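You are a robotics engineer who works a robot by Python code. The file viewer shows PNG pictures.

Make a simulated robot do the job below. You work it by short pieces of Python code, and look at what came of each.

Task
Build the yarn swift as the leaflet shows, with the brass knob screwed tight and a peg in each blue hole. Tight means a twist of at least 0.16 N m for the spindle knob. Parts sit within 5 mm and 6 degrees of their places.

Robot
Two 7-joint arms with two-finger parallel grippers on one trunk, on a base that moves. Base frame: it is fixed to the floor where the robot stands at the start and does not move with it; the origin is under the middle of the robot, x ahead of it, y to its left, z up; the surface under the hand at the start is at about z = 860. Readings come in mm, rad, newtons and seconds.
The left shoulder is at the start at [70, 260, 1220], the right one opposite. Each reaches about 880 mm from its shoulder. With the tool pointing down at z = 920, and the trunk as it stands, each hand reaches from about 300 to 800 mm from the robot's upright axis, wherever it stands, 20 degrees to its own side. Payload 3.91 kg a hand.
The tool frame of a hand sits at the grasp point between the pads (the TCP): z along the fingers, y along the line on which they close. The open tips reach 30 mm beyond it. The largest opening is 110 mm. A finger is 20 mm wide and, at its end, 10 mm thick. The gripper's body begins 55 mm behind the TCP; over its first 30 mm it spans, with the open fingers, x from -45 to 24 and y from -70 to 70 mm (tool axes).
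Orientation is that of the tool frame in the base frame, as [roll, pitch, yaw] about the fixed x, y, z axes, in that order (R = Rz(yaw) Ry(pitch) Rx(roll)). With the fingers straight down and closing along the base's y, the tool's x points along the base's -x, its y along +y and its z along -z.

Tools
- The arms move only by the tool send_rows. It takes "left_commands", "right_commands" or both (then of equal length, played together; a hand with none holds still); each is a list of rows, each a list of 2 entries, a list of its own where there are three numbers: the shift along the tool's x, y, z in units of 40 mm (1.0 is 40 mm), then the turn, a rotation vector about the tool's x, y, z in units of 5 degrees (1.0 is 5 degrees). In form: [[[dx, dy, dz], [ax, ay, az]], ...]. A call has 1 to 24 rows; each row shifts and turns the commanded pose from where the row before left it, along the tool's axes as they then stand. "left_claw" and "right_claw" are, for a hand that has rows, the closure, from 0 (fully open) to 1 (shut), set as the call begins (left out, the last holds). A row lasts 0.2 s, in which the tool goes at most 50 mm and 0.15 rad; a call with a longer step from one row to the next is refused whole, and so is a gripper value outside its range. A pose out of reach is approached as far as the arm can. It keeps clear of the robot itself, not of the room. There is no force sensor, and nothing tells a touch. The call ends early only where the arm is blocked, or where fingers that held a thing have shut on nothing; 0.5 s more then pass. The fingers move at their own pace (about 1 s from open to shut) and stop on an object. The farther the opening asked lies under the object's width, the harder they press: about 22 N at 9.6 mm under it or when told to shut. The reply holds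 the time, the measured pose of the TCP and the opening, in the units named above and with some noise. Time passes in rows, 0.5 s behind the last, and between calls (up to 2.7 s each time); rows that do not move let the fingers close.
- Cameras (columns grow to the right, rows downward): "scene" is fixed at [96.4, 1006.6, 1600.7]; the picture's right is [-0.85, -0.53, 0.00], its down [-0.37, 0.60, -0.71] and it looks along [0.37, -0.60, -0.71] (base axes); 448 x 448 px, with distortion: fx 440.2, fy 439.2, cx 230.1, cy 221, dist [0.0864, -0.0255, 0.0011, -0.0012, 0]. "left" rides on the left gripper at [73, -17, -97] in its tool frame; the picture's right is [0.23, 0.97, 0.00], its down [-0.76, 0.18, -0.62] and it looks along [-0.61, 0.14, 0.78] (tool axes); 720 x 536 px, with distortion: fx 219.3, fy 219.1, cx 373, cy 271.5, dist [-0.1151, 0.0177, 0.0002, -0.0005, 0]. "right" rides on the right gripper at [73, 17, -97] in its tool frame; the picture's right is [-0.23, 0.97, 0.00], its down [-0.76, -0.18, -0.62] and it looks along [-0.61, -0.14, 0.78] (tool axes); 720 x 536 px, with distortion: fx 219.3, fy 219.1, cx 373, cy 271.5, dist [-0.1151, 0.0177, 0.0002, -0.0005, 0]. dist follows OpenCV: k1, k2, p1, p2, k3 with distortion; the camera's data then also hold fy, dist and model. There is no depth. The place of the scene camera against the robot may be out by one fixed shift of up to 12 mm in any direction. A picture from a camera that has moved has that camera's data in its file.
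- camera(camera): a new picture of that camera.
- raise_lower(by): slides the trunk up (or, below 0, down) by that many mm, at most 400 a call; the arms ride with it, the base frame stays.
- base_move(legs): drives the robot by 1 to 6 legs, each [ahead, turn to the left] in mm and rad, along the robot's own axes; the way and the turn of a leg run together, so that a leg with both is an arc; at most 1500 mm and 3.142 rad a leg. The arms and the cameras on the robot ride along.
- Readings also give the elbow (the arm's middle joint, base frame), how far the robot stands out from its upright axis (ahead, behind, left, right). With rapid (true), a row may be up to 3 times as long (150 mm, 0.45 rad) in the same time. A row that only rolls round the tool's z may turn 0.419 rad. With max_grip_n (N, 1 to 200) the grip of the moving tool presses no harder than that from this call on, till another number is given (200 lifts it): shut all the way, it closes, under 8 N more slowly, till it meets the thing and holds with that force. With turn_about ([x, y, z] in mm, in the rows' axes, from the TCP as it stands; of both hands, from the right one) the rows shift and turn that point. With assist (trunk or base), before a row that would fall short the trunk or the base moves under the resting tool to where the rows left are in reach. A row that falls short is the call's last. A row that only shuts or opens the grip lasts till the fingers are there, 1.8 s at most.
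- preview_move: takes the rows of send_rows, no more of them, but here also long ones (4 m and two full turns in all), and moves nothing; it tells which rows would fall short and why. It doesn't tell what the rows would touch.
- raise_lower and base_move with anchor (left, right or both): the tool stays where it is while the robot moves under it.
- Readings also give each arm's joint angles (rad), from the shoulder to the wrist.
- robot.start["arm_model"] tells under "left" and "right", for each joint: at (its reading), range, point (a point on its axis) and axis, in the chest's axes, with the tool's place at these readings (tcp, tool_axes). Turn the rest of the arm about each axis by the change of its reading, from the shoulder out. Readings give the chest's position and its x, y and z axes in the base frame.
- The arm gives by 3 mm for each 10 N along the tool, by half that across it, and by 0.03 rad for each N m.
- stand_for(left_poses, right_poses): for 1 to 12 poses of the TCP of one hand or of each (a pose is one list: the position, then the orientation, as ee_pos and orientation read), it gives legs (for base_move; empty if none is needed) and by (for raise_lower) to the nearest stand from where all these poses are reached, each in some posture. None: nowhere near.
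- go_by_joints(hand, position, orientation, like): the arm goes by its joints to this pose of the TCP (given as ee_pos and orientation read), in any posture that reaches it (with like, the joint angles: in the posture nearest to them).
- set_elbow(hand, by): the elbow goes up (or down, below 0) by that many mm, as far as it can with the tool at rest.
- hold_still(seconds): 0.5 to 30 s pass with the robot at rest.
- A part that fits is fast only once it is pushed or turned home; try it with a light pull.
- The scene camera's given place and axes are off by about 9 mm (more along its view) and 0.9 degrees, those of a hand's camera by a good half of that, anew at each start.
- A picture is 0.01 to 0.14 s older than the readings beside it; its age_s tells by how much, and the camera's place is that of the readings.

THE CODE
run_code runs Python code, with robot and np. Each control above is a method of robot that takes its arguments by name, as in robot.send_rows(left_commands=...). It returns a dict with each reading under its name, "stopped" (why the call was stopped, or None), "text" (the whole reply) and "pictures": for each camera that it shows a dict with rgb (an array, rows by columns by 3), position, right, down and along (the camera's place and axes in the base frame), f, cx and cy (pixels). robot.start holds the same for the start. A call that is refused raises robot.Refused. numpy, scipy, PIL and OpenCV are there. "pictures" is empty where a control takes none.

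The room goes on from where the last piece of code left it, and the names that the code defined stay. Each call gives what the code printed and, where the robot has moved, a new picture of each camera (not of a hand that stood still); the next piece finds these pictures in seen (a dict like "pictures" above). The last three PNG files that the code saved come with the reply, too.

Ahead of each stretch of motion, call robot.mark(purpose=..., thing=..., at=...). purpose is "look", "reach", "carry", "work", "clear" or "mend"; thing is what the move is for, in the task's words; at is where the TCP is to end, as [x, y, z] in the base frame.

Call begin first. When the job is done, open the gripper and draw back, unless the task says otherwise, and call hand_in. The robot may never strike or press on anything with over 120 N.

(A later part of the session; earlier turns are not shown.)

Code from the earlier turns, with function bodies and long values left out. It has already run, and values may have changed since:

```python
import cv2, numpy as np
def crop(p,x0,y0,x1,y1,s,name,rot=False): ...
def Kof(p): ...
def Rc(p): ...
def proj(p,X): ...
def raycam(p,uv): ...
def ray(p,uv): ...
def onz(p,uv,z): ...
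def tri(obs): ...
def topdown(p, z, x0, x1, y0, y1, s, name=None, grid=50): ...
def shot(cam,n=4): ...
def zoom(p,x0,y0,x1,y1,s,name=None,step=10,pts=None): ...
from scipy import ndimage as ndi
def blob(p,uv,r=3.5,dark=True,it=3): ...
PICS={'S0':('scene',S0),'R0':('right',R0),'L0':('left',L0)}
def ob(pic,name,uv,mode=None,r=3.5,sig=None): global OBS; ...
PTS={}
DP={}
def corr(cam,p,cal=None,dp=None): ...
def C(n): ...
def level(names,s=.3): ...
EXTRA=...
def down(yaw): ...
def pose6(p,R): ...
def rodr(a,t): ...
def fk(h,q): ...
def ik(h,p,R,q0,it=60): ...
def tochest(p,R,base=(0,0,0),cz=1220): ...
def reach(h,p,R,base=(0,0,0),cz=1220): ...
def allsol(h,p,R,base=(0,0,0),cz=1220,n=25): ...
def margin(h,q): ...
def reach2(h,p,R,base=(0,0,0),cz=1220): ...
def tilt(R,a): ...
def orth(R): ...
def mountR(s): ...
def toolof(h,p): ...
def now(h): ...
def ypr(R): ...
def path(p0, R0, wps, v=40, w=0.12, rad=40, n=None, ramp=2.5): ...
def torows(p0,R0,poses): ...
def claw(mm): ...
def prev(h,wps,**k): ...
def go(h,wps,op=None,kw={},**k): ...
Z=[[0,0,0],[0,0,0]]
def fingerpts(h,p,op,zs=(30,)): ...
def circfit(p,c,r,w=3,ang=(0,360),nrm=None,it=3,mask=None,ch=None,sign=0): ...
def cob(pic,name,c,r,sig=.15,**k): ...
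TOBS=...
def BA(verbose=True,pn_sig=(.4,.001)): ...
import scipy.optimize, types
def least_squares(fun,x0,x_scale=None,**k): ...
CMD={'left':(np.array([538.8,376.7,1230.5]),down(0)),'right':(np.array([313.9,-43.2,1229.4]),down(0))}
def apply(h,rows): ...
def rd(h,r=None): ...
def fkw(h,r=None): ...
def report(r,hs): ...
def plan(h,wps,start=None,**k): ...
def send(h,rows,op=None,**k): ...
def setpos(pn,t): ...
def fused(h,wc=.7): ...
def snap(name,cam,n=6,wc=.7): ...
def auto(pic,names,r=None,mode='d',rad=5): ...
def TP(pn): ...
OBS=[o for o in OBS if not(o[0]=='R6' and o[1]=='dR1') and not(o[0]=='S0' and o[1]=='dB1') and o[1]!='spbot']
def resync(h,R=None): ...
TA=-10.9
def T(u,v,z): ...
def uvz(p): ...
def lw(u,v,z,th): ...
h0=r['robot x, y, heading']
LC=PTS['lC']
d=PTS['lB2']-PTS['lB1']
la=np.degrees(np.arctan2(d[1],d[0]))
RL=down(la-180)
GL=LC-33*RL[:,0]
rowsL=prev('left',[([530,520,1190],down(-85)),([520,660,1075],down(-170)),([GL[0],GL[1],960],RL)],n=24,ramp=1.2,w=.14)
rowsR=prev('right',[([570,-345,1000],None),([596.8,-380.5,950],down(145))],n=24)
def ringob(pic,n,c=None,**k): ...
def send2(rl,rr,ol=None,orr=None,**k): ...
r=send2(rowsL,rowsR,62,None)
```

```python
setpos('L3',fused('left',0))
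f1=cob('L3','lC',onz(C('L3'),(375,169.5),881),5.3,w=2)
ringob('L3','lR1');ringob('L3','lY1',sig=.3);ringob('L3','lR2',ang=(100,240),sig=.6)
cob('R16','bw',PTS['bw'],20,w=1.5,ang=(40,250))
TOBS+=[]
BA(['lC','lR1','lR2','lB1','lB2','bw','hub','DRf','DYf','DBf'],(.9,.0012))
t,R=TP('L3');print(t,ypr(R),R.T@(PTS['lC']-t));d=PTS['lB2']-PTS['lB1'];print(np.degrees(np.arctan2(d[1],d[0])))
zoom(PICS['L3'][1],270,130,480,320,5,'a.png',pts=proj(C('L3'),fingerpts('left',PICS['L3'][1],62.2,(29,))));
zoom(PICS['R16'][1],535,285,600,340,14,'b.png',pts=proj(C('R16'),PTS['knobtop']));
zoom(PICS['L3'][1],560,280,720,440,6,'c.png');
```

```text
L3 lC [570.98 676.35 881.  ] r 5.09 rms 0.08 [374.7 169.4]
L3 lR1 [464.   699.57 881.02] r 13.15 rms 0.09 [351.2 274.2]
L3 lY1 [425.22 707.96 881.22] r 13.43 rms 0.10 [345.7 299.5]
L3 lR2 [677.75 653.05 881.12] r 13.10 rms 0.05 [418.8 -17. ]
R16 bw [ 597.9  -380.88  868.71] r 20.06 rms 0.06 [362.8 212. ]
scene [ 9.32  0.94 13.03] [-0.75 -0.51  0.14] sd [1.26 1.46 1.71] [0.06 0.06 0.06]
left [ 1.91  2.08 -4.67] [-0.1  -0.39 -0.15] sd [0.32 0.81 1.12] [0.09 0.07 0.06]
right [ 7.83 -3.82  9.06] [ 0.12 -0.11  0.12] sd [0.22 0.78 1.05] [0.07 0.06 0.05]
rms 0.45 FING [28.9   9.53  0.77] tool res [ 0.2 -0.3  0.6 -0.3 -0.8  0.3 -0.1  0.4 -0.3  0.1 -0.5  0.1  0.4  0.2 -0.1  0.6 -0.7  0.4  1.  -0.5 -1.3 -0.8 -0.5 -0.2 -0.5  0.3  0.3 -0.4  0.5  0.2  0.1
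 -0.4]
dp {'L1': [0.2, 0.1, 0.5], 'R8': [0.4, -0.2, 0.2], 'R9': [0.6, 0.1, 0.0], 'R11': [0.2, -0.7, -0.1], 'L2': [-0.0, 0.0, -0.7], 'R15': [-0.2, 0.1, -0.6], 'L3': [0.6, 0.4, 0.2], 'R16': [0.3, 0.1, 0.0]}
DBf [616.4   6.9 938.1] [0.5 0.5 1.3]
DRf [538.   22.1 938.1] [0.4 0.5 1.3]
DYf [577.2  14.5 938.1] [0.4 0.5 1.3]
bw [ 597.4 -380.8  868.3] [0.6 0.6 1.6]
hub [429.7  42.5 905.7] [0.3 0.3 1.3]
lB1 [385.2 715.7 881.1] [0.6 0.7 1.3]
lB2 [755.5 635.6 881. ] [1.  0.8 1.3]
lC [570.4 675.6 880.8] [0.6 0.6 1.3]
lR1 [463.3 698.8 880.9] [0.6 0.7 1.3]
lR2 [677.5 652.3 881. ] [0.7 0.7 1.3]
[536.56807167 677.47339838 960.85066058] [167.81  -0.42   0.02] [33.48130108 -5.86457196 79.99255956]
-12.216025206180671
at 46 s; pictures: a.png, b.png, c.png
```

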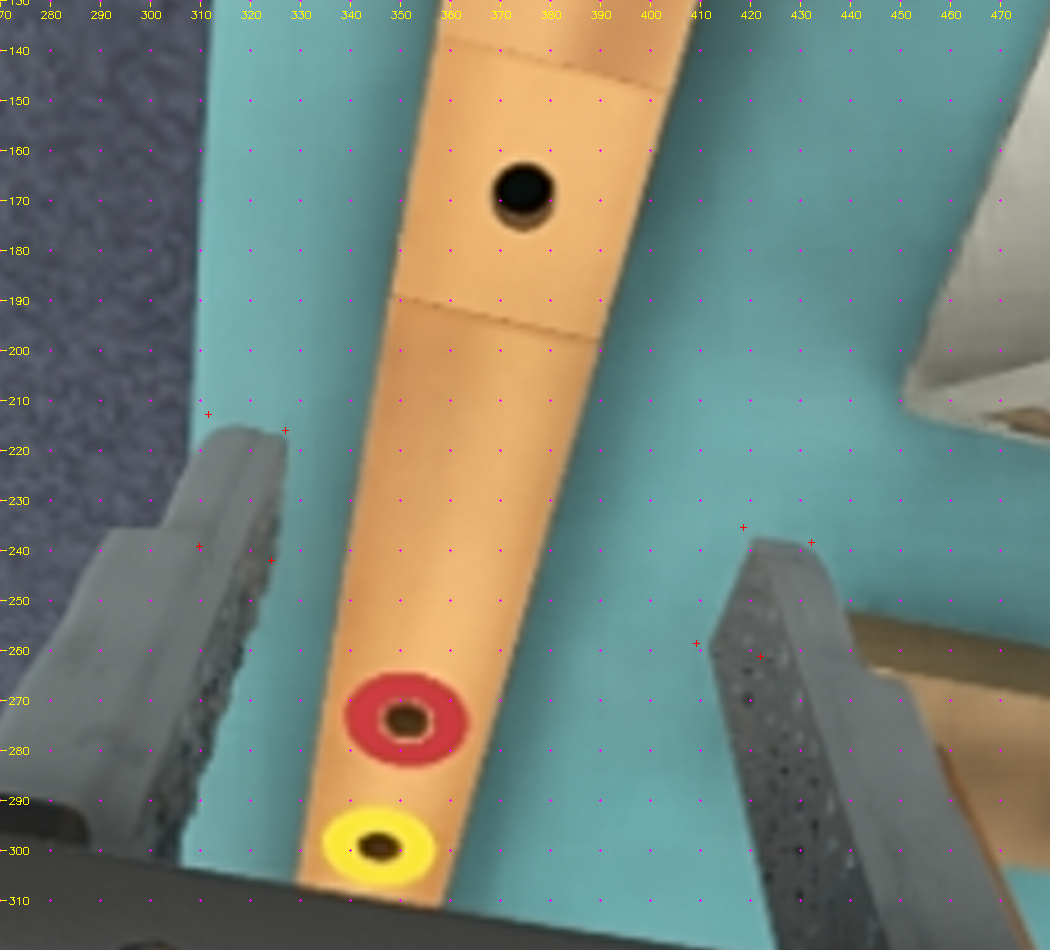

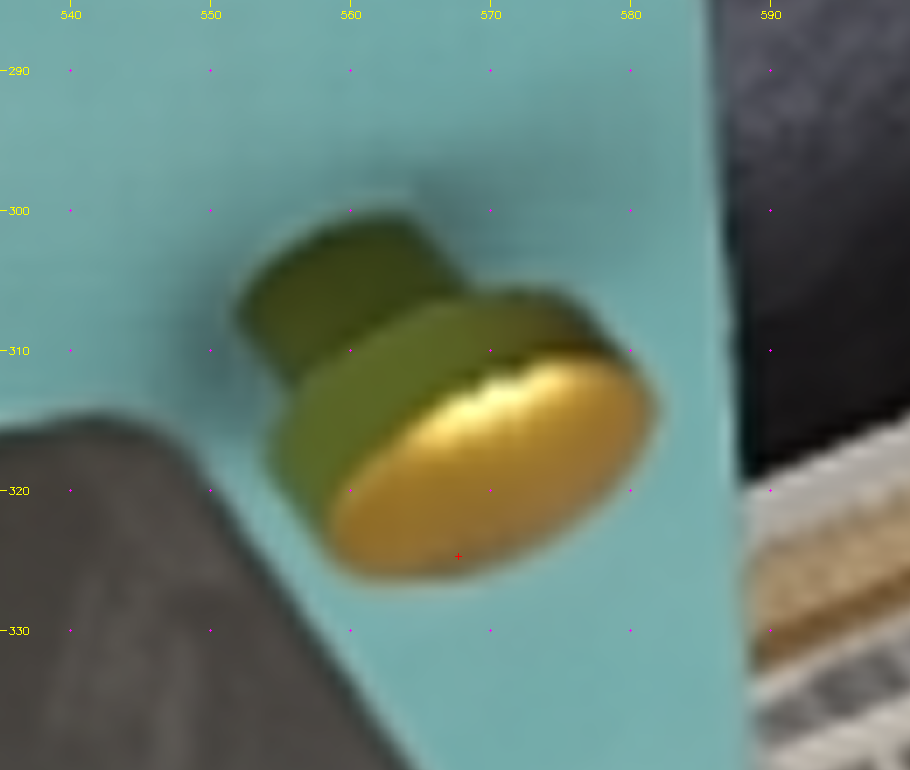

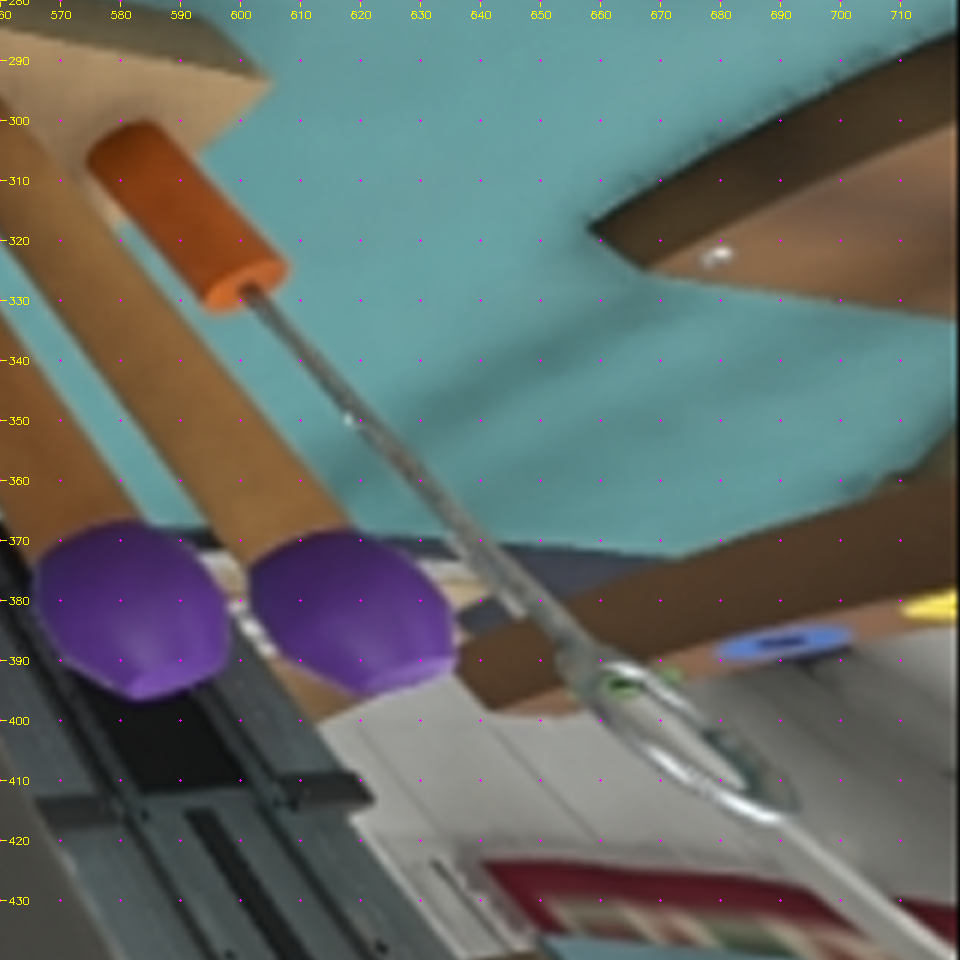

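```python
CMD['left']=TP('L3')
RL=down(167.8);GL=PTS['lC']-31.5*RL[:,0]
robot.mark(purpose='reach',thing='light arm',at=[GL[0],GL[1],891.5])
rows=prev('left',[([GL[0],GL[1],930],RL),([GL[0],GL[1],891.5],RL)],v=18,rad=15)
r=send('left',rows)
snap('L4','left')
f1=cob('L4','lC',PTS['lC'],5.3,w=2);f2=ringob('L4','lR1',ang=(-100,100),sig=.5)
t,R=TP('L4');e=R.T@(f1['c']-t);print(t,e)
if abs(e[0]-31.8)<1.8 and abs(e[1])<3 and f1['rms']<.2:
    r=send('left',[Z],op=0);snap('L5','left')
```

```text
7 rows: every row is in reach
left t 47.4 open 62.2 q [ 1.4    0.799 -2.379  0.394 -0.96   0.756 -1.847] chest [-0.5, 0.1, 1282.2]
    cmd [539.7 682.2 891.5] [167.8  -0.   -0. ]
    cam [540.3 683.4 890. ] [167.9    0.29  -0.15]
    read [539.3 683.8 892.4] [167.91   0.26  -0.11]
    fk [538.8 683.7 891.6] [167.82   0.31  -0.12]
L4 lC [570.6  676.12 880.83] r 5.24 rms 0.05 [385.9 206.3]
L4 lR1 [455.78 698.99 880.93] r 17.65 rms 0.72 [352.5 334.2]
[539.43622134 683.42306979 891.40598615] [32.034564    0.66500051 10.48850314]
left t 48.6 open 35.6 q [ 1.401  0.801 -2.375  0.398 -0.962  0.752 -1.848] chest [-0.6, 0.0, 1282.2]
    cmd [539.7 682.2 891.5] [167.8  -0.   -0. ]
    cam [540.  683.  889.9] [167.95   0.24  -0.12]
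    read [539.  683.3 892.4] [167.91   0.21  -0.11]
    fk [538.5 683.3 891.5] [167.85   0.25  -0.1 ]
at 49 s; pictures: scene, left
```

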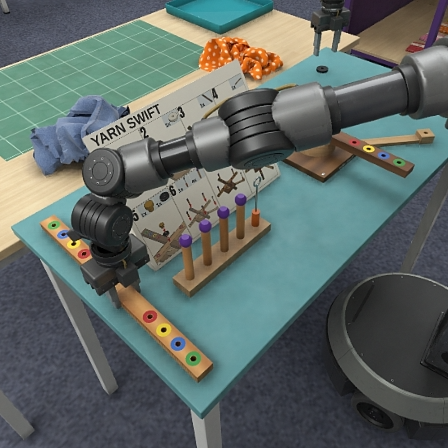

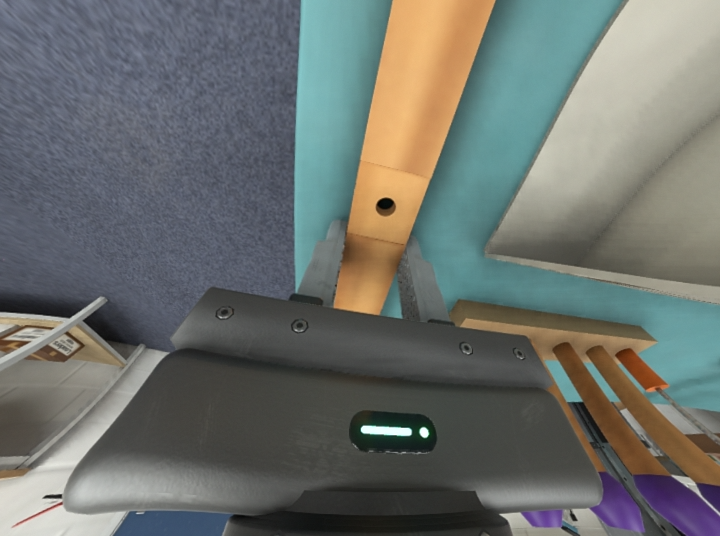

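```python
OBS=[o for o in OBS if not(o[0]=='L4' and o[1]=='lR1')]
t,R=TP('L5');f0=circfit(C('L5'),PTS['lC'],5.3,w=2);hl=R.T@(f0['c']-t);print(hl,f0['uv'])
robot.mark(purpose='carry',thing='light arm',at=[423.7,11,949])
r=go('left',[([536,683,965],RL)],v=16)
snap('L6','left');snap('S17','scene')
t,R=TP('L6');f1=circfit(C('L6'),t+R@hl,5.3,w=2);print(R.T@(f1['c']-t),f1['uv'])
pts=np.array([t+R@(hl+[d,0,0]) for d in [-230,-190,-150,-110,110,150,190,230]])
zoom(PICS['S17'][1],0,150,260,400,4.5,'a.png',pts=proj(C('S17'),pts));
```

```text
[31.73200409  0.4246898  10.43818207] [385.29716222 206.78905372]
left t 50.6 open 35.6 q [ 1.627  0.89  -2.328  0.565 -1.171  0.602 -1.957] chest [-0.2, 0.2, 1282.2]
    cmd [536. 683. 965.] [167.8  -0.    0. ]
    cam [537.1 684.9 962.5] [167.89   0.28  -0.18]
    read [536.2 685.2 964.7] [167.91   0.21  -0.23]
    fk [535.2 685.1 964.9] [167.87   0.3   -0.21]
[31.82566288  0.38567858 10.438073  ] [385.27130854 206.61187386]
at 51 s; pictures: scene, left, a.png
```

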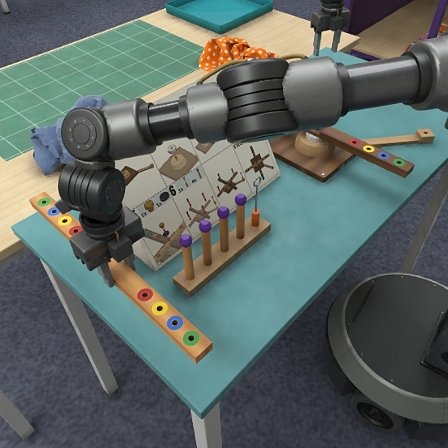

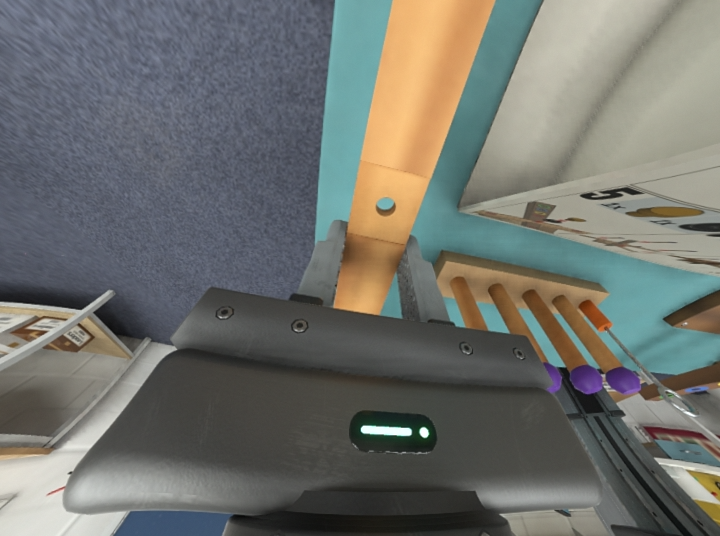

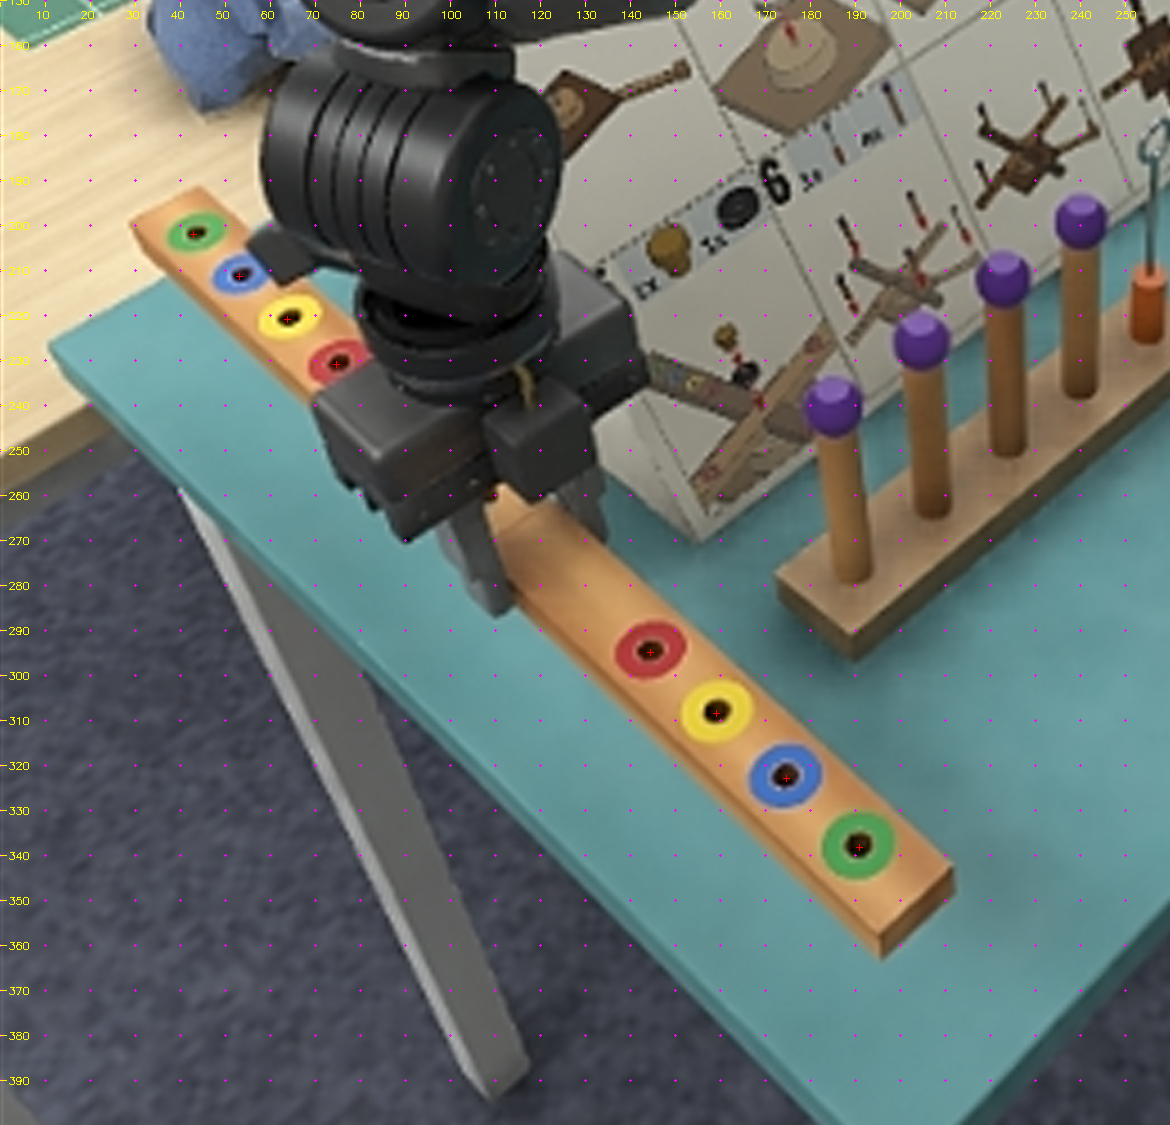

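```python
def boxpts(x,y,z,n=(5,5,3)): return np.array(np.meshgrid(np.linspace(*x,n[0]),np.linspace(*y,n[1]),np.linspace(*z,n[2]))).reshape(3,-1).T
def handpts(h,op=60):
    s=1 if h=='right' else -1
    return np.r_[boxpts((-45,24),(-72,72),(-115,-55),(5,9,4)),boxpts((60,112),(s*20-25,s*20+25),(-140,-85)),boxpts((-10,10),(-op/2-12,op/2+12),(-55,30),(2,2,6)),boxpts((-45,45),(-45,45),(-290,-115))]
def dleaf(X):
    U=np.array([uvz(x) for x in X]);a=np.array([-5,866.]);b=np.array([149,1122.]);d=b-a
    s=np.clip((U[:,[0,2]]-a)@d/(d@d),0,1);e=U[:,[0,2]]-a-np.outer(s,d);dv=np.maximum(0,np.maximum(149-U[:,1],U[:,1]-569))
    return np.sqrt((e**2).sum(1)+dv**2).min()
def dpost(X,p,top,r):
    return (np.sqrt(np.maximum(0,np.linalg.norm(X[:,:2]-np.array(p)[:2],axis=1)-r)**2+np.maximum(0,X[:,2]-top)**2)).min()
def lw(u,v,z,th): R=down(TA-180+th);return (T(u,v,z)-R@[hl[0],hl[1],0],R)
wps=[lw(-5,650,1068,0),lw(-40,610,1078,35),lw(-50,480,1078,75),lw(-25,250,1076,90),lw(-8,50,1060,90),lw(0,0,992,90)]
ps=path(*CMD['left'],wps,v=42,w=.13,rad=50,n=24,ramp=2)
body=np.r_[handpts('left',36),boxpts((-225,288),(-18,18),(10,32),(40,2,2))]
for p,R in ps:
    X=p+body@R.T;print(uvz(p).round(),ypr(R)[0],round(dleaf(X)),min(round(dpost(X,PTS[n],1016,14)) for n in ['p1','p2','p3','p4','gtop']))
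rows=torows(*CMD['left'],ps);print(max(np.linalg.norm(a[0]) for a in rows)*40,max(np.linalg.norm(a[1]) for a in rows)*np.radians(5),robot.preview_move(left_commands=rows)['text'])
```

```text
[-20. 649. 981.] 168.0 61 33
[ -27.  650. 1020.] 168.51 62 64
[ -36.  647. 1054.] 171.17 64 70
[ -43.  637. 1070.] 177.11 69 62
[ -50.  623. 1073.] -174.67 75 46
[ -57.  610. 1075.] -166.38 82 34
[ -63.  593. 1077.] -158.09 87 29
[ -65.  570. 1078.] -149.79 87 30
[ -63.  541. 1078.] -141.5 82 30
[ -62.  511. 1078.] -133.21 81 30
[ -60.  482. 1078.] -124.91 84 30
[ -57.  448. 1078.] -117.95 87 30
[ -52.  407. 1078.] -113.23 86 30
[ -46.  361. 1077.] -110.15 82 29
[ -39.  315. 1077.] -107.15 82 31
[ -33.  268. 1076.] -104.15 86 35
[ -27.  222. 1075.] -101.91 85 36
[ -22.  176. 1073.] -100.94 80 37
[ -18.  129. 1069.] -100.9 75 37
[ -14.   83. 1065.] -100.9 78 39
[ -10.   39. 1057.] -100.9 71 41
[  -6.    3. 1035.] -100.9 56 61
[  -2.  -22. 1005.] -100.9 37 81
[ -0. -32. 992.] -100.9 29 90
46.7643919141685 0.14474692735337874 every row is in reach
at 51 s; pictures: scene
```

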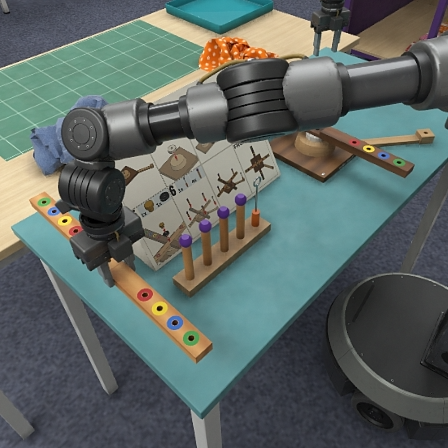

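```python
wps[-1]=lw(0,0,997,90)
r=go('left',wps,v=42,w=.13,rad=50,n=24,ramp=2)
snap('L7','left',wc=0);snap('S18','scene')
zoom(PICS['L7'][1],190,20,540,340,3.6,'a.png',pts=proj(C('L7'),[PTS[n] for n in ['sNE','sSE','sSW','sNW','sptop','DRf','DRn','DYf','DYn']]));
```

```text
left t 55.9 open 35.6 q [ 1.812  0.026 -1.981  1.932 -1.108  0.089  1.723] chest [-0.8, -0.1, 1282.0]
    cmd [423.4  11.2 997. ] [-100.9   -0.     0. ]
    cam [424.9  13.  991.8] [-100.94    0.11   -0.14]
    read [423.7  12.9 992.7] [-100.99    0.15   -0.06]
    fk [422.5  11.9 993.7] [-100.96    0.06   -0.2 ]
at 56 s; pictures: scene, left, a.png
```

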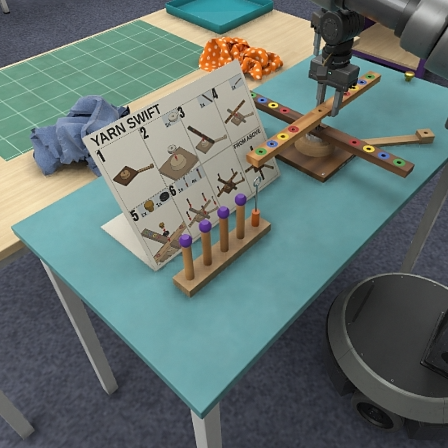

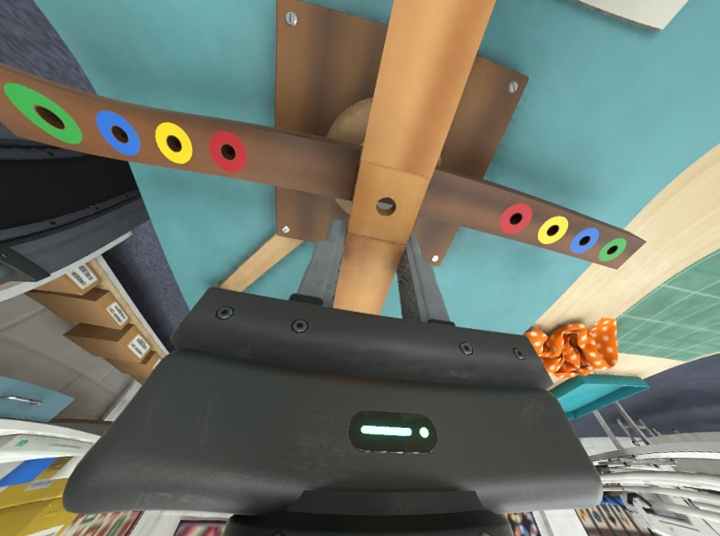

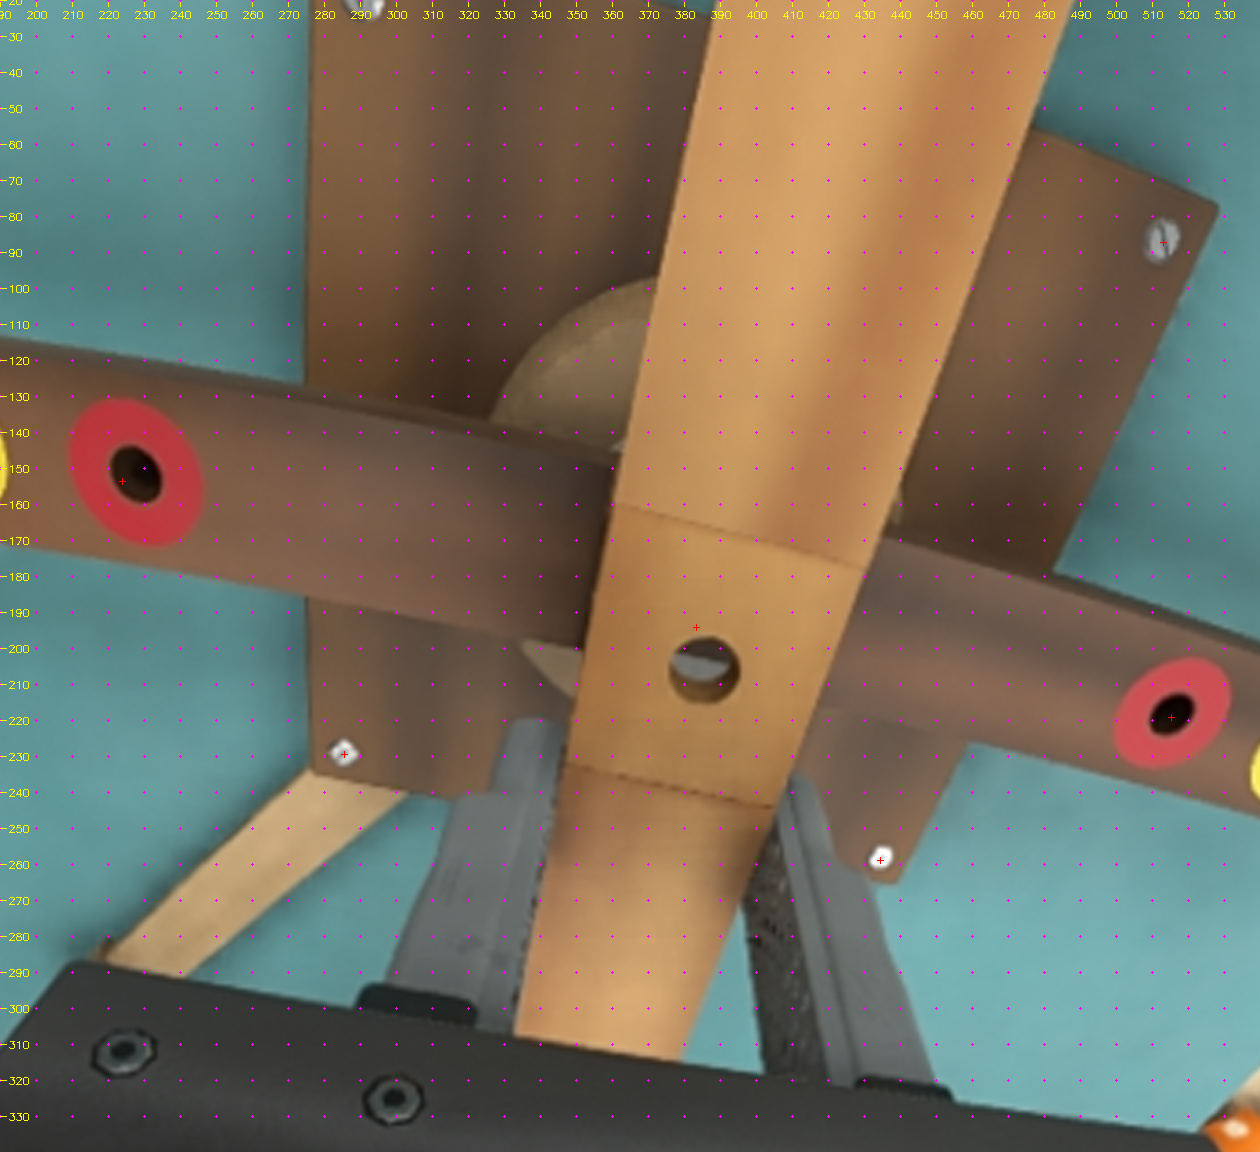

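```python
for c,d in zip('RYBG',[110,150,190,230]):
    PTS['D%sn'%c]=T(-d,1,939);ringob('L7','D%sn'%c,sig=.25);ringob('L7','D%sf'%c,T(d,1,939),sig=.2)
auto('L7',['sNE','sSE'],mode='b',rad=4);ob('L7','sNW',(512.6,87),sig=.3);cob('L7','sSW',PTS['sSW'],4,w=1.8,sig=.4)
BA(['DRf','DYf','DBf','DGf','DRn','DYn','DBn','DGn','hub','sptop'],(.9,.0012))
t,R=TP('L7');f1=circfit(C('L7'),t+R@hl,5.3,w=2);print(t,ypr(R),R.T@(f1['c']-t),f1['uv'],'hole',f1['c'])
print('dark centre',(PTS['DRf']+PTS['DRn'])/2,(PTS['DYf']+PTS['DYn'])/2);d=PTS['DBf']-PTS['DBn'];print(np.degrees(np.arctan2(d[1],d[0])))
# the held arm's edges in the tool frame
def edge(p,t,R,x,y0,z,w=3):
    s=np.linspace(-w,w,61);uv=proj(p,[t+R@[x,y0+a,z] for a in s]);pr=np.stack([ndi.map_coordinates(p['rgb'][...,j].astype(float),[uv[:,1],uv[:,0]],order=1) for j in range(3)],1)
    return y0+s[np.argmax(np.linalg.norm(ndi.gaussian_filter1d(pr,3,axis=0,order=1),axis=1))]
for x in [-25,-15,15,60,80,100]: print(x,edge(C('L7'),t,R,x,-17.5,10.4).round(1),edge(C('L7'),t,R,x,18.4,10.4).round(1))
pts=np.array([t+R@(hl+[d,0,0]) for d in [-230,-190,-150,-110,110,150,190,230]])
zoom(PICS['S18'][1],235,55,425,195,6,'a.png',pts=proj(C('S18'),pts));
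```

```text
L7 DRn [323.68  63.89 939.  ] r 13.31 rms 0.03 [227.6 151.8]
L7 DRf [537.2   22.99 939.  ] r 13.30 rms 0.04 [515.5 218.6]
L7 DYn [284.75  71.25 939.  ] r 13.36 rms 0.06 [173.6 143.4]
L7 DYf [575.96  15.59 939.  ] r 13.35 rms 0.08 [552.5 230.1]
L7 DBn [245.82  78.7  939.  ] r 13.40 rms 0.06 [119.4 134.3]
L7 DBf [614.66   8.17 939.  ] r 13.37 rms 0.06 [584.2 240.5]
L7 DGn [206.83  86.21 939.  ] r 13.44 rms 0.07 [ 49.9 117.5]
L7 DGf [653.41   0.77 939.  ] r 13.36 rms 0.07 [612.  249.7]
L7 sSW [359.99 146.38 878.6 ] r 3.92 rms 0.13 [291.   18.3]
scene [ 9.26  0.64 12.32] [-0.78 -0.51  0.13] sd [1.21 1.34 1.5 ] [0.05 0.06 0.05]
left [ 1.83  2.13 -4.77] [-0.1  -0.37 -0.12] sd [0.3  0.8  1.08] [0.08 0.06 0.06]
right [ 7.76 -3.84  9.15] [ 0.12 -0.09  0.12] sd [0.21 0.78 1.04] [0.07 0.06 0.05]
rms 0.44 FING [28.88  9.53  0.75] tool res [ 0.1 -0.3  0.6 -0.3 -0.7  0.3 -0.1  0.4 -0.4  0.1 -0.5  0.2  0.4  0.2  0.1  0.6 -0.6  0.4  1.  -0.6 -1.3 -0.9 -0.4 -0.1 -0.5  0.4  0.4 -0.3  0.5  0.2  0.1
 -0.4]
dp {'R9': [0.5, 0.0, 0.0], 'R11': [0.2, -0.8, -0.1], 'L2': [-0.1, 0.0, -0.6], 'R15': [-0.2, 0.2, -0.7], 'L3': [0.4, 0.3, 0.2], 'R16': [0.3, 0.1, 0.0], 'L4': [0.3, 0.1, 0.0], 'L7': [-0.2, 0.4, -0.2]}
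DBf [616.4   7.  938.1] [0.4 0.4 1.3]
DBn [244.4  78.6 938.2] [0.6 0.5 1.3]
DGf [655.8  -0.6 938. ] [0.7 0.5 1.4]
DGn [205.1  86.2 938.2] [0.6 0.5 1.3]
DRf [538.   22.2 938.2] [0.4 0.4 1.3]
DRn [322.7  63.6 938.3] [0.5 0.4 1.4]
DYf [577.2  14.6 938.1] [0.4 0.4 1.3]
DYn [283.3  71.1 938. ] [0.5 0.5 1.3]
hub [429.7  42.5 905.6] [0.3 0.3 1.3]
sptop [429.7  42.2 957.9] [0.3 0.4 1.3]
[423.31380127  12.34881009 993.2837114 ] [-100.97    0.09   -0.14] [31.92815989  0.49730346 10.43758117] [385.55903984 206.43906362] hole [429.85824539  43.57624615 982.76633083]
dark centre [430.39306538  42.89497738 938.20797554] [430.28184475  42.83343063 938.06954783]
-10.894237935150352
-25 -17.9 18.0
-15 -17.8 20.8
15 -17.3 18.6
60 -17.5 18.7
80 -17.2 18.8
100 -17.1 18.9
at 56 s; pictures: a.png
```

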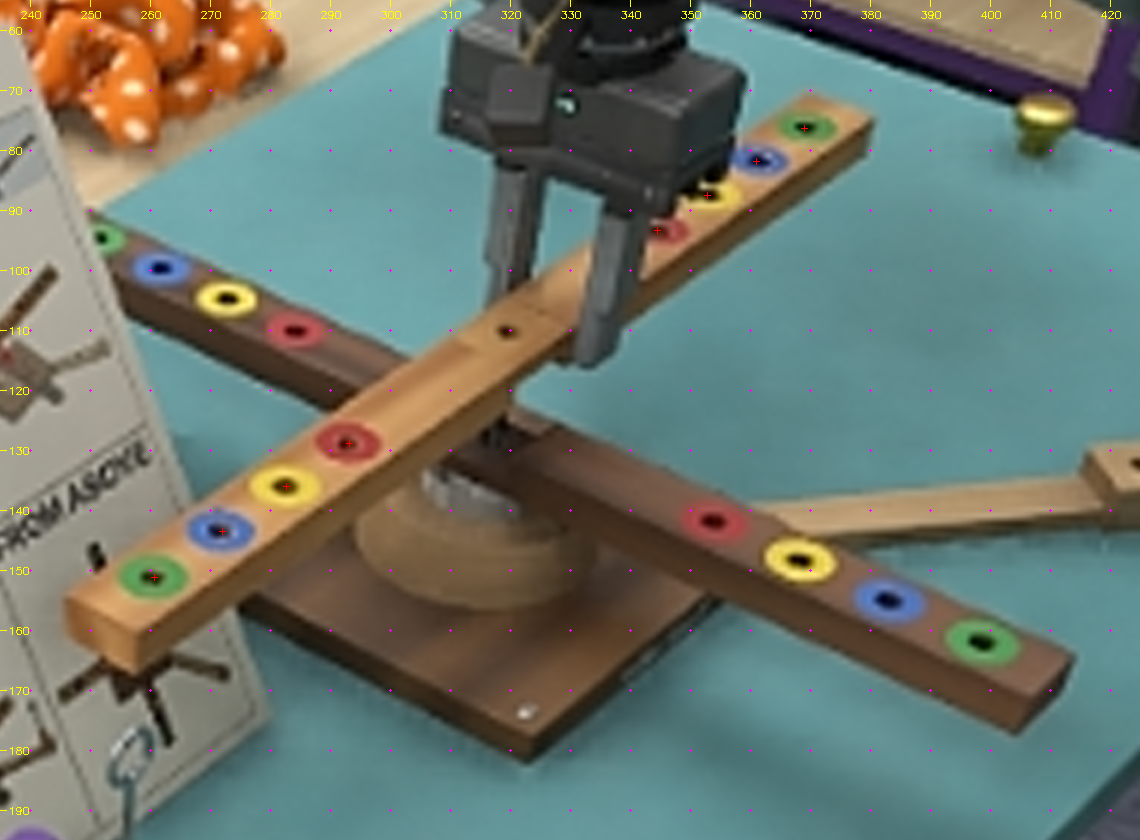

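```python
CMD['left']=TP('L7');hl=np.array([31.9,.5,10.4])
RL=down(-100.55);PL=np.array([430,42.5,0])-RL@[hl[0],hl[1],0]
r=go('left',[(PL+[0,0,988],RL),(PL+[0,0,970],RL)],v=8,rad=3)
snap('L8','left',wc=0)
zoom(PICS['L8'][1],310,140,460,270,7,'a.png',pts=proj(C('L8'),[PTS[n] for n in ['sptop']]));
def pnp(pn,sig=(1.2,.0012)):
    cam,p=PICS[pn];os_=[o for o in OBS if o[0]==pn and o[1] in PTS]
    X=np.array([PTS[o[1]] for o in os_]);uv=np.array([o[2] for o in os_]);sg=np.array([o[3] for o in os_])
    s=scipy.optimize.least_squares(lambda d:np.r_[((proj(corr(cam,p,dp=d*np.repeat(sig,3)),X)-uv)/sg[:,None]).ravel(),d],np.zeros(6),loss='soft_l1',f_scale=2)
    DP[pn]=s.x*np.repeat(sig,3);t,R=TP(pn);print('pnp',pn,t.round(2),ypr(R),'res',np.abs(s.fun).max().round(1));return t,R
for n in ['DRf','DYf','DBf','DRn','DYn']: ringob('L8',n,sig=.25)
t,R=pnp('L8');print(t+R@hl)
```

```text
left t 57.5 open 35.6 q [ 1.763  0.009 -2.011  1.899 -1.103  0.051  1.714] chest [-0.4, -0.2, 1282.0]
    cmd [423.7  11.2 970. ] [-100.55   -0.      0.  ]
    cam [425.5  11.7 968.4] [-100.37    0.19    0.28]
    read [424.   12.1 970.2] [-100.41    0.21    0.52]
    fk [423.3  11.8 969.5] [-100.4     0.22    0.41]
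L8 DRf [537.69  22.54 938.15] r 13.40 rms 0.04 [530.  233.8]
L8 DYf [576.71  15.13 938.13] r 13.44 rms 0.06 [569. 246.]
L8 DBf [615.79   7.66 938.08] r 13.45 rms 0.07 [601.8 256.7]
L8 DRn [322.76  63.66 938.26] r 13.40 rms 0.03 [205.7 157.3]
L8 DYn [283.31  71.04 938.01] r 13.48 rms 0.05 [144.5 147.1]
pnp L8 [424.2   11.74 969.62] [-100.43    0.16    0.28] res 1.0
[430.44298234  43.07354194 959.37949587]
at 58 s; pictures: scene, left, a.png
```

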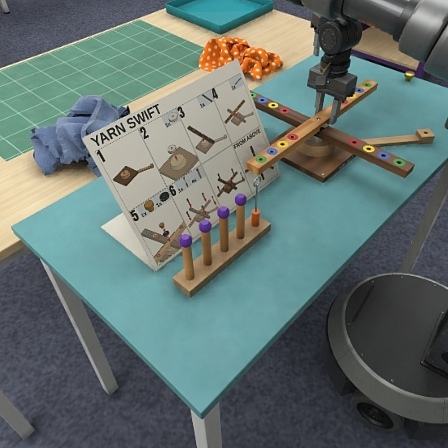

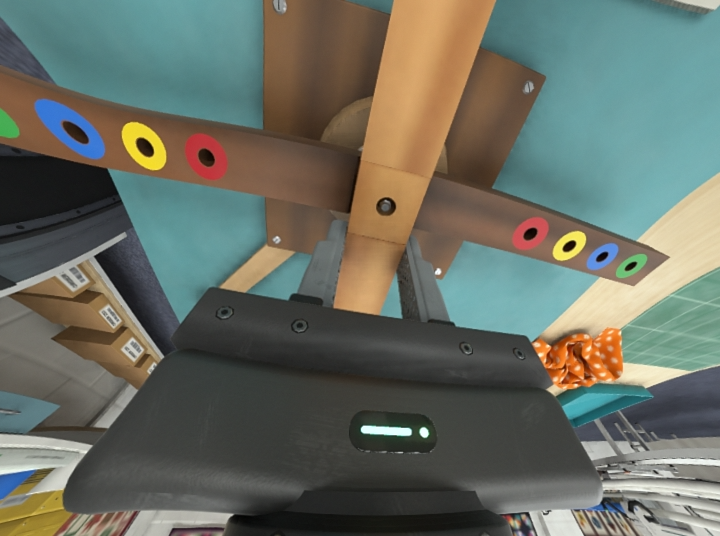

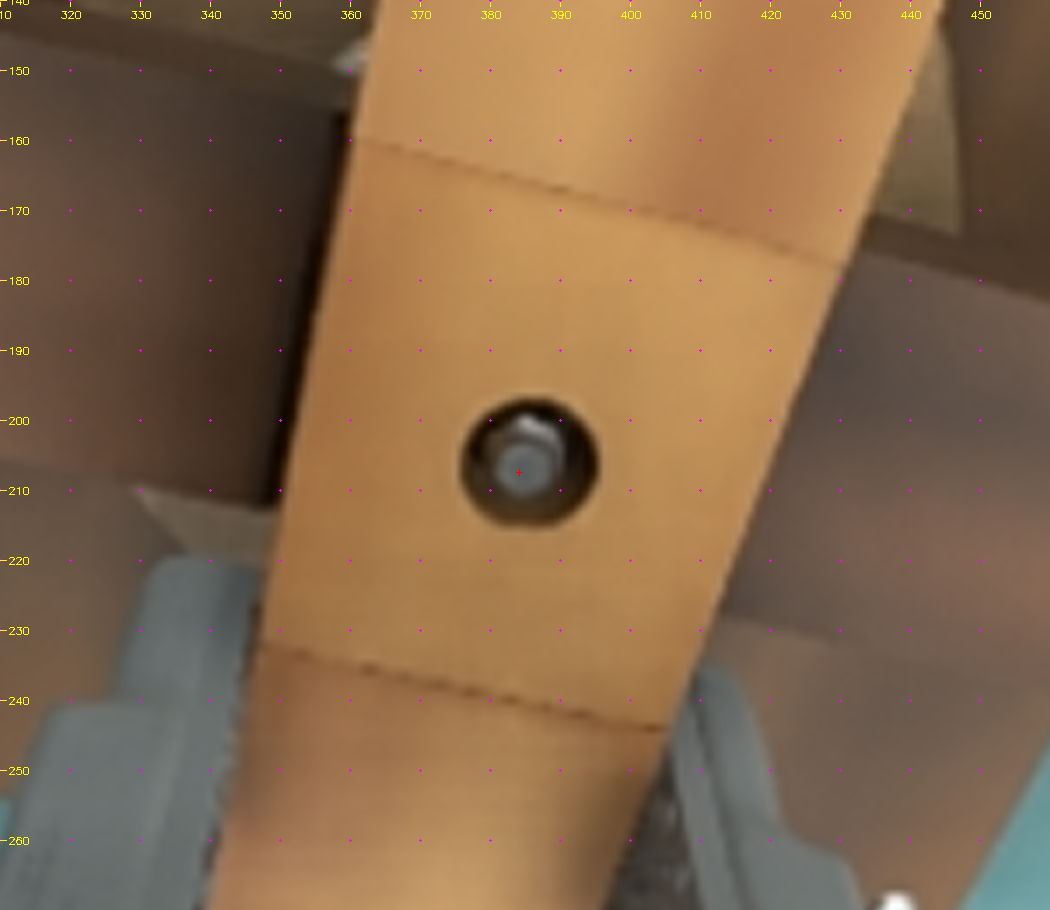

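```python
r=go('left',[(PL+[-.2,-.2,947.3],RL)],v=7)
snap('L9','left',wc=0);snap('S19','scene')
for n in ['DRf','DYf','DBf','DRn','DYn']: ringob('L9',n,sig=.25)
t,R=pnp('L9');f1=circfit(C('L9'),t+R@hl,5.3,w=1);print(t+R@hl,f1['uv'])
zoom(PICS['L9'][1],290,130,480,290,6,'a.png',pts=proj(C('L9'),[PTS[n] for n in ['sptop']]));
zoom(PICS['S19'][1],235,70,425,195,6,'b.png');
```

```text
left t 58.9 open 35.6 q [ 1.717  0.    -2.035  1.873 -1.093  0.012  1.695] chest [-0.4, -0.1, 1282.0]
    cmd [423.5  11.  947.3] [-100.55   -0.     -0.  ]
    cam [424.5  11.5 947.1] [-100.55    0.1     0.42]
    read [424.2  11.5 947.5] [-100.41    0.21    0.52]
    fk [422.7  11.8 947.9] [-100.48    0.23    0.46]
L9 DRf [537.39  22.57 938.15] r 13.40 rms 0.04 [548.3 249.3]
L9 DYf [576.44  15.11 938.13] r 13.43 rms 0.06 [589.3 261.5]
L9 DBf [615.62   7.6  938.08] r 13.45 rms 0.07 [623.7 272. ]
L9 DRn [323.12  63.73 938.26] r 13.30 rms 0.03 [181.5 166.3]
L9 DYn [283.9   71.08 938.01] r 13.37 rms 0.05 [110.8 154.2]
pnp L9 [423.72  11.56 948.09] [-100.59    0.11    0.42] res 0.5
[430.06261276  42.89957625 937.92360495] [385.52537874 206.75224947]
at 59 s; pictures: scene, left, a.png, b.png
```

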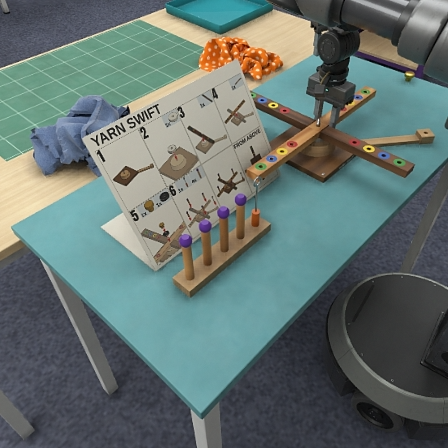

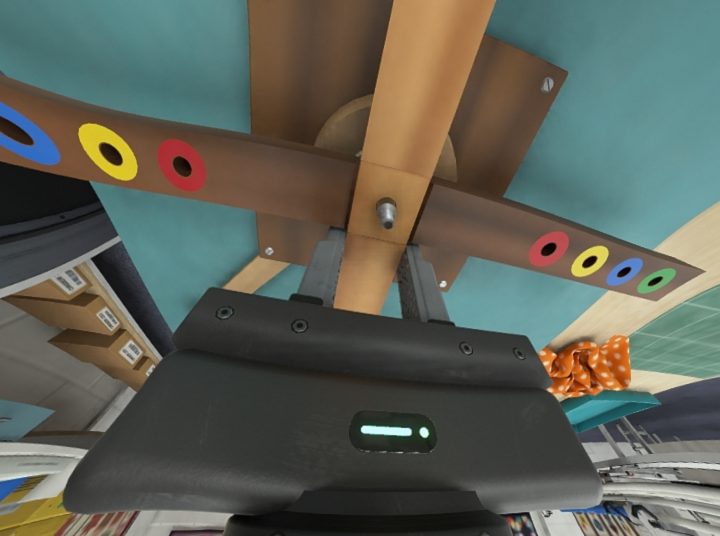

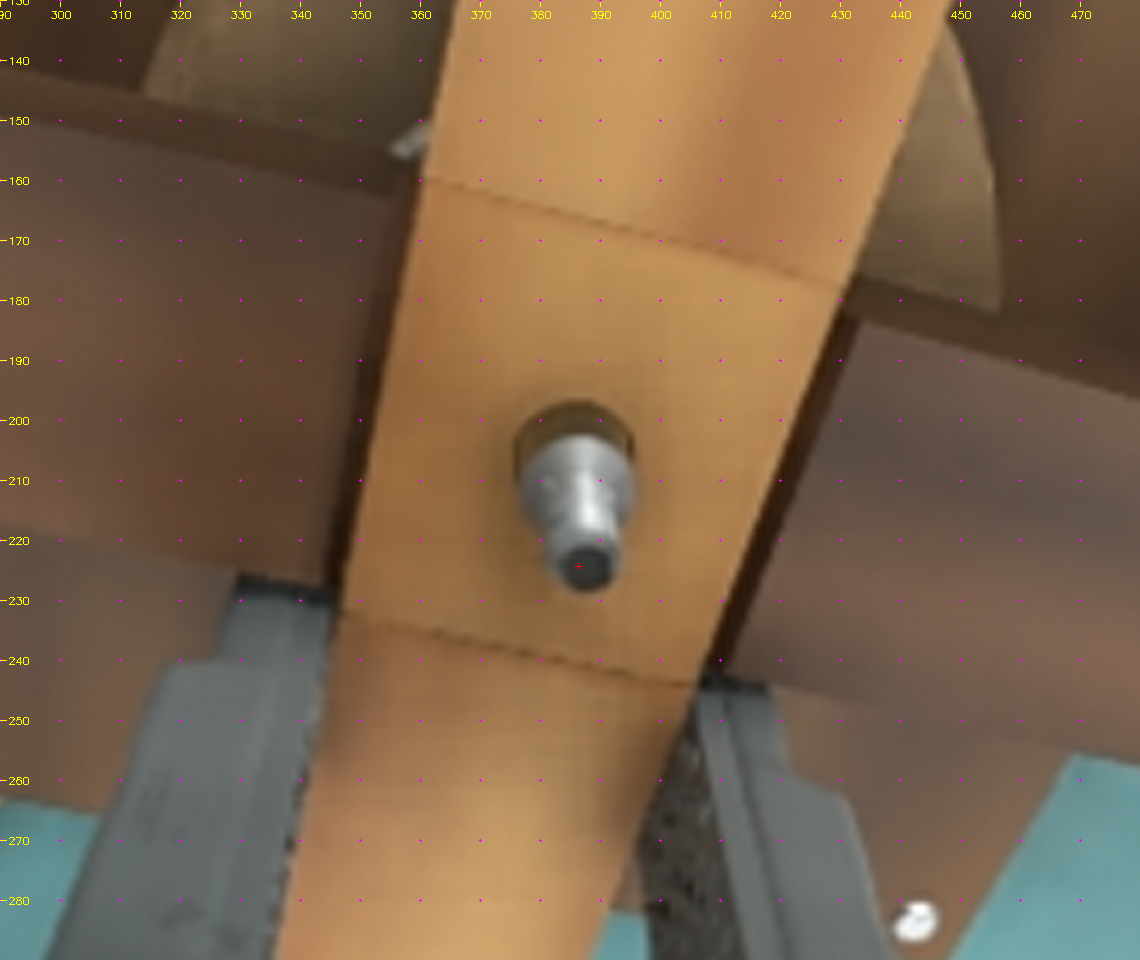

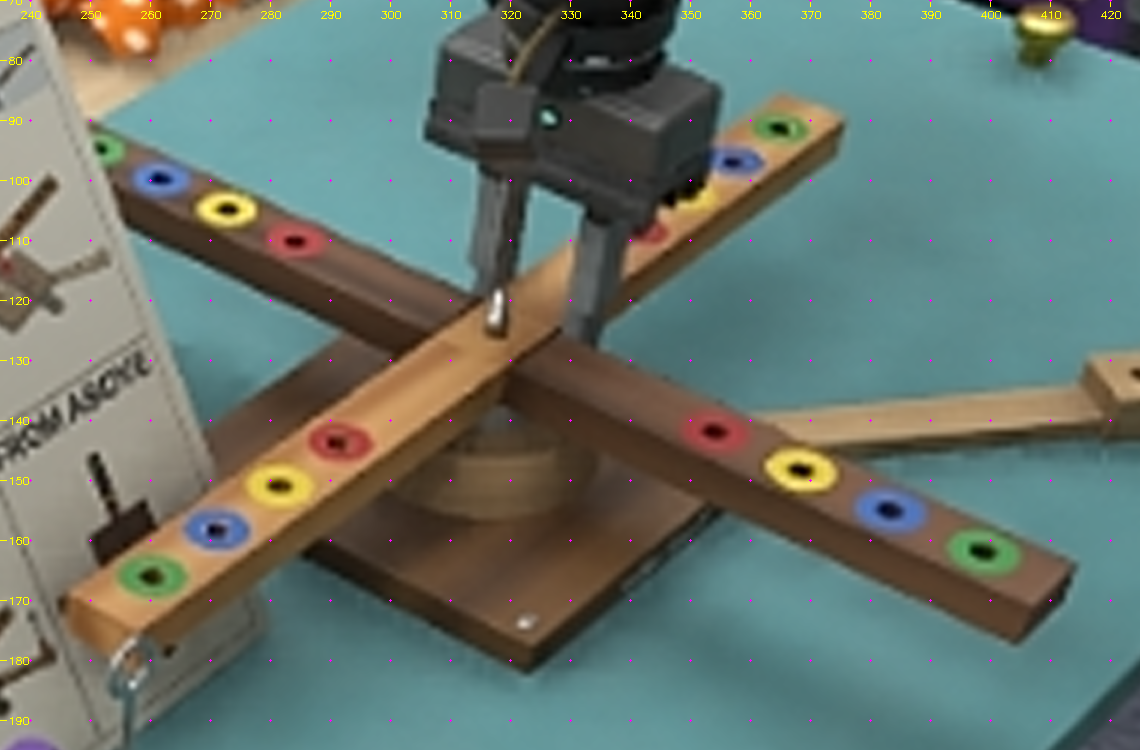

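```python
robot.mark(purpose='clear',thing='light arm',at=[423.5,8,1010])
r=send('left',[Z],op=52)
CMD['right']=TP('R16')
robot.mark(purpose='reach',thing='black washer (right hand) and first peg (left hand)',at=[597.4,-380.8,890.5])
p1=PTS['p1']
rl=plan('left',[([423,8,1000],RL),([415,130,1075],None),([420,350,1075],None),([p1[0],p1[1],1062],down(-101))],v=36,rad=30);n=len(rl)
rr=plan('right',[([597.4,-380.8,890.5],down(145))],n=n)
print(n,robot.preview_move(left_commands=rl,right_commands=rr)['text'])
r=send2(rl,rr)
snap('L10','left',wc=0);snap('R17','right');snap('S20','scene')
f=cob('R17','bw',PTS['bw'],20,w=1.5,ang=(60,230));t,R=TP('R17');print(R.T@(f['c']-t))
```

```text
left t 59.5 open 51.5 q [ 1.716  0.002 -2.037  1.874 -1.093  0.009  1.693] chest [-0.5, -0.1, 1282.0]
    cmd [423.5  11.  947.3] [-100.55   -0.     -0.  ]
    cam [424.7  12.9 945.6] [-100.52    0.17    0.41]
    read [422.8  12.3 946.8] [-100.42    0.09    0.52]
    fk [423.   13.1 947.1] [-100.51    0.16    0.53]
17 every row is in reach
left t 63.6 open 51.5 q [ 2.182  1.168 -2.206  2.087 -1.407  0.166  0.703] chest [-0.6, 0.5, 1282.2]
    cmd [ 424.   441.6 1062. ] [-101.   -0.    0.]
    cam [ 425.5  442.7 1064.3] [-101.06    0.2     0.15]
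    read [ 423.8  442.9 1066.1] [-100.93    0.09    0.06]
    fk [ 423.8  443.2 1066.1] [-101.05    0.15    0.13]
right t 63.6 open 57.9 q [ 1.574  0.524 -2.155  1.152 -1.026  0.229 -0.305] chest [-0.6, 0.5, 1282.2]
    cmd [ 597.4 -380.8  890.5] [145.   0.  -0.]
    cam [ 598.6 -378.7  891.6] [144.95   0.09   0.1 ]
    read [ 598.9 -380.   889. ] [144.88   0.15   0.11]
    fk [ 597.6 -379.8  891.4] [144.93   0.23   0.03]
R17 bw [ 597.34 -380.35  868.21] r 20.04 rms 0.06 [362.1 252.1]
[-0.34295935  0.98005192 22.50507341]
at 64 s; pictures: scene, right, left
```

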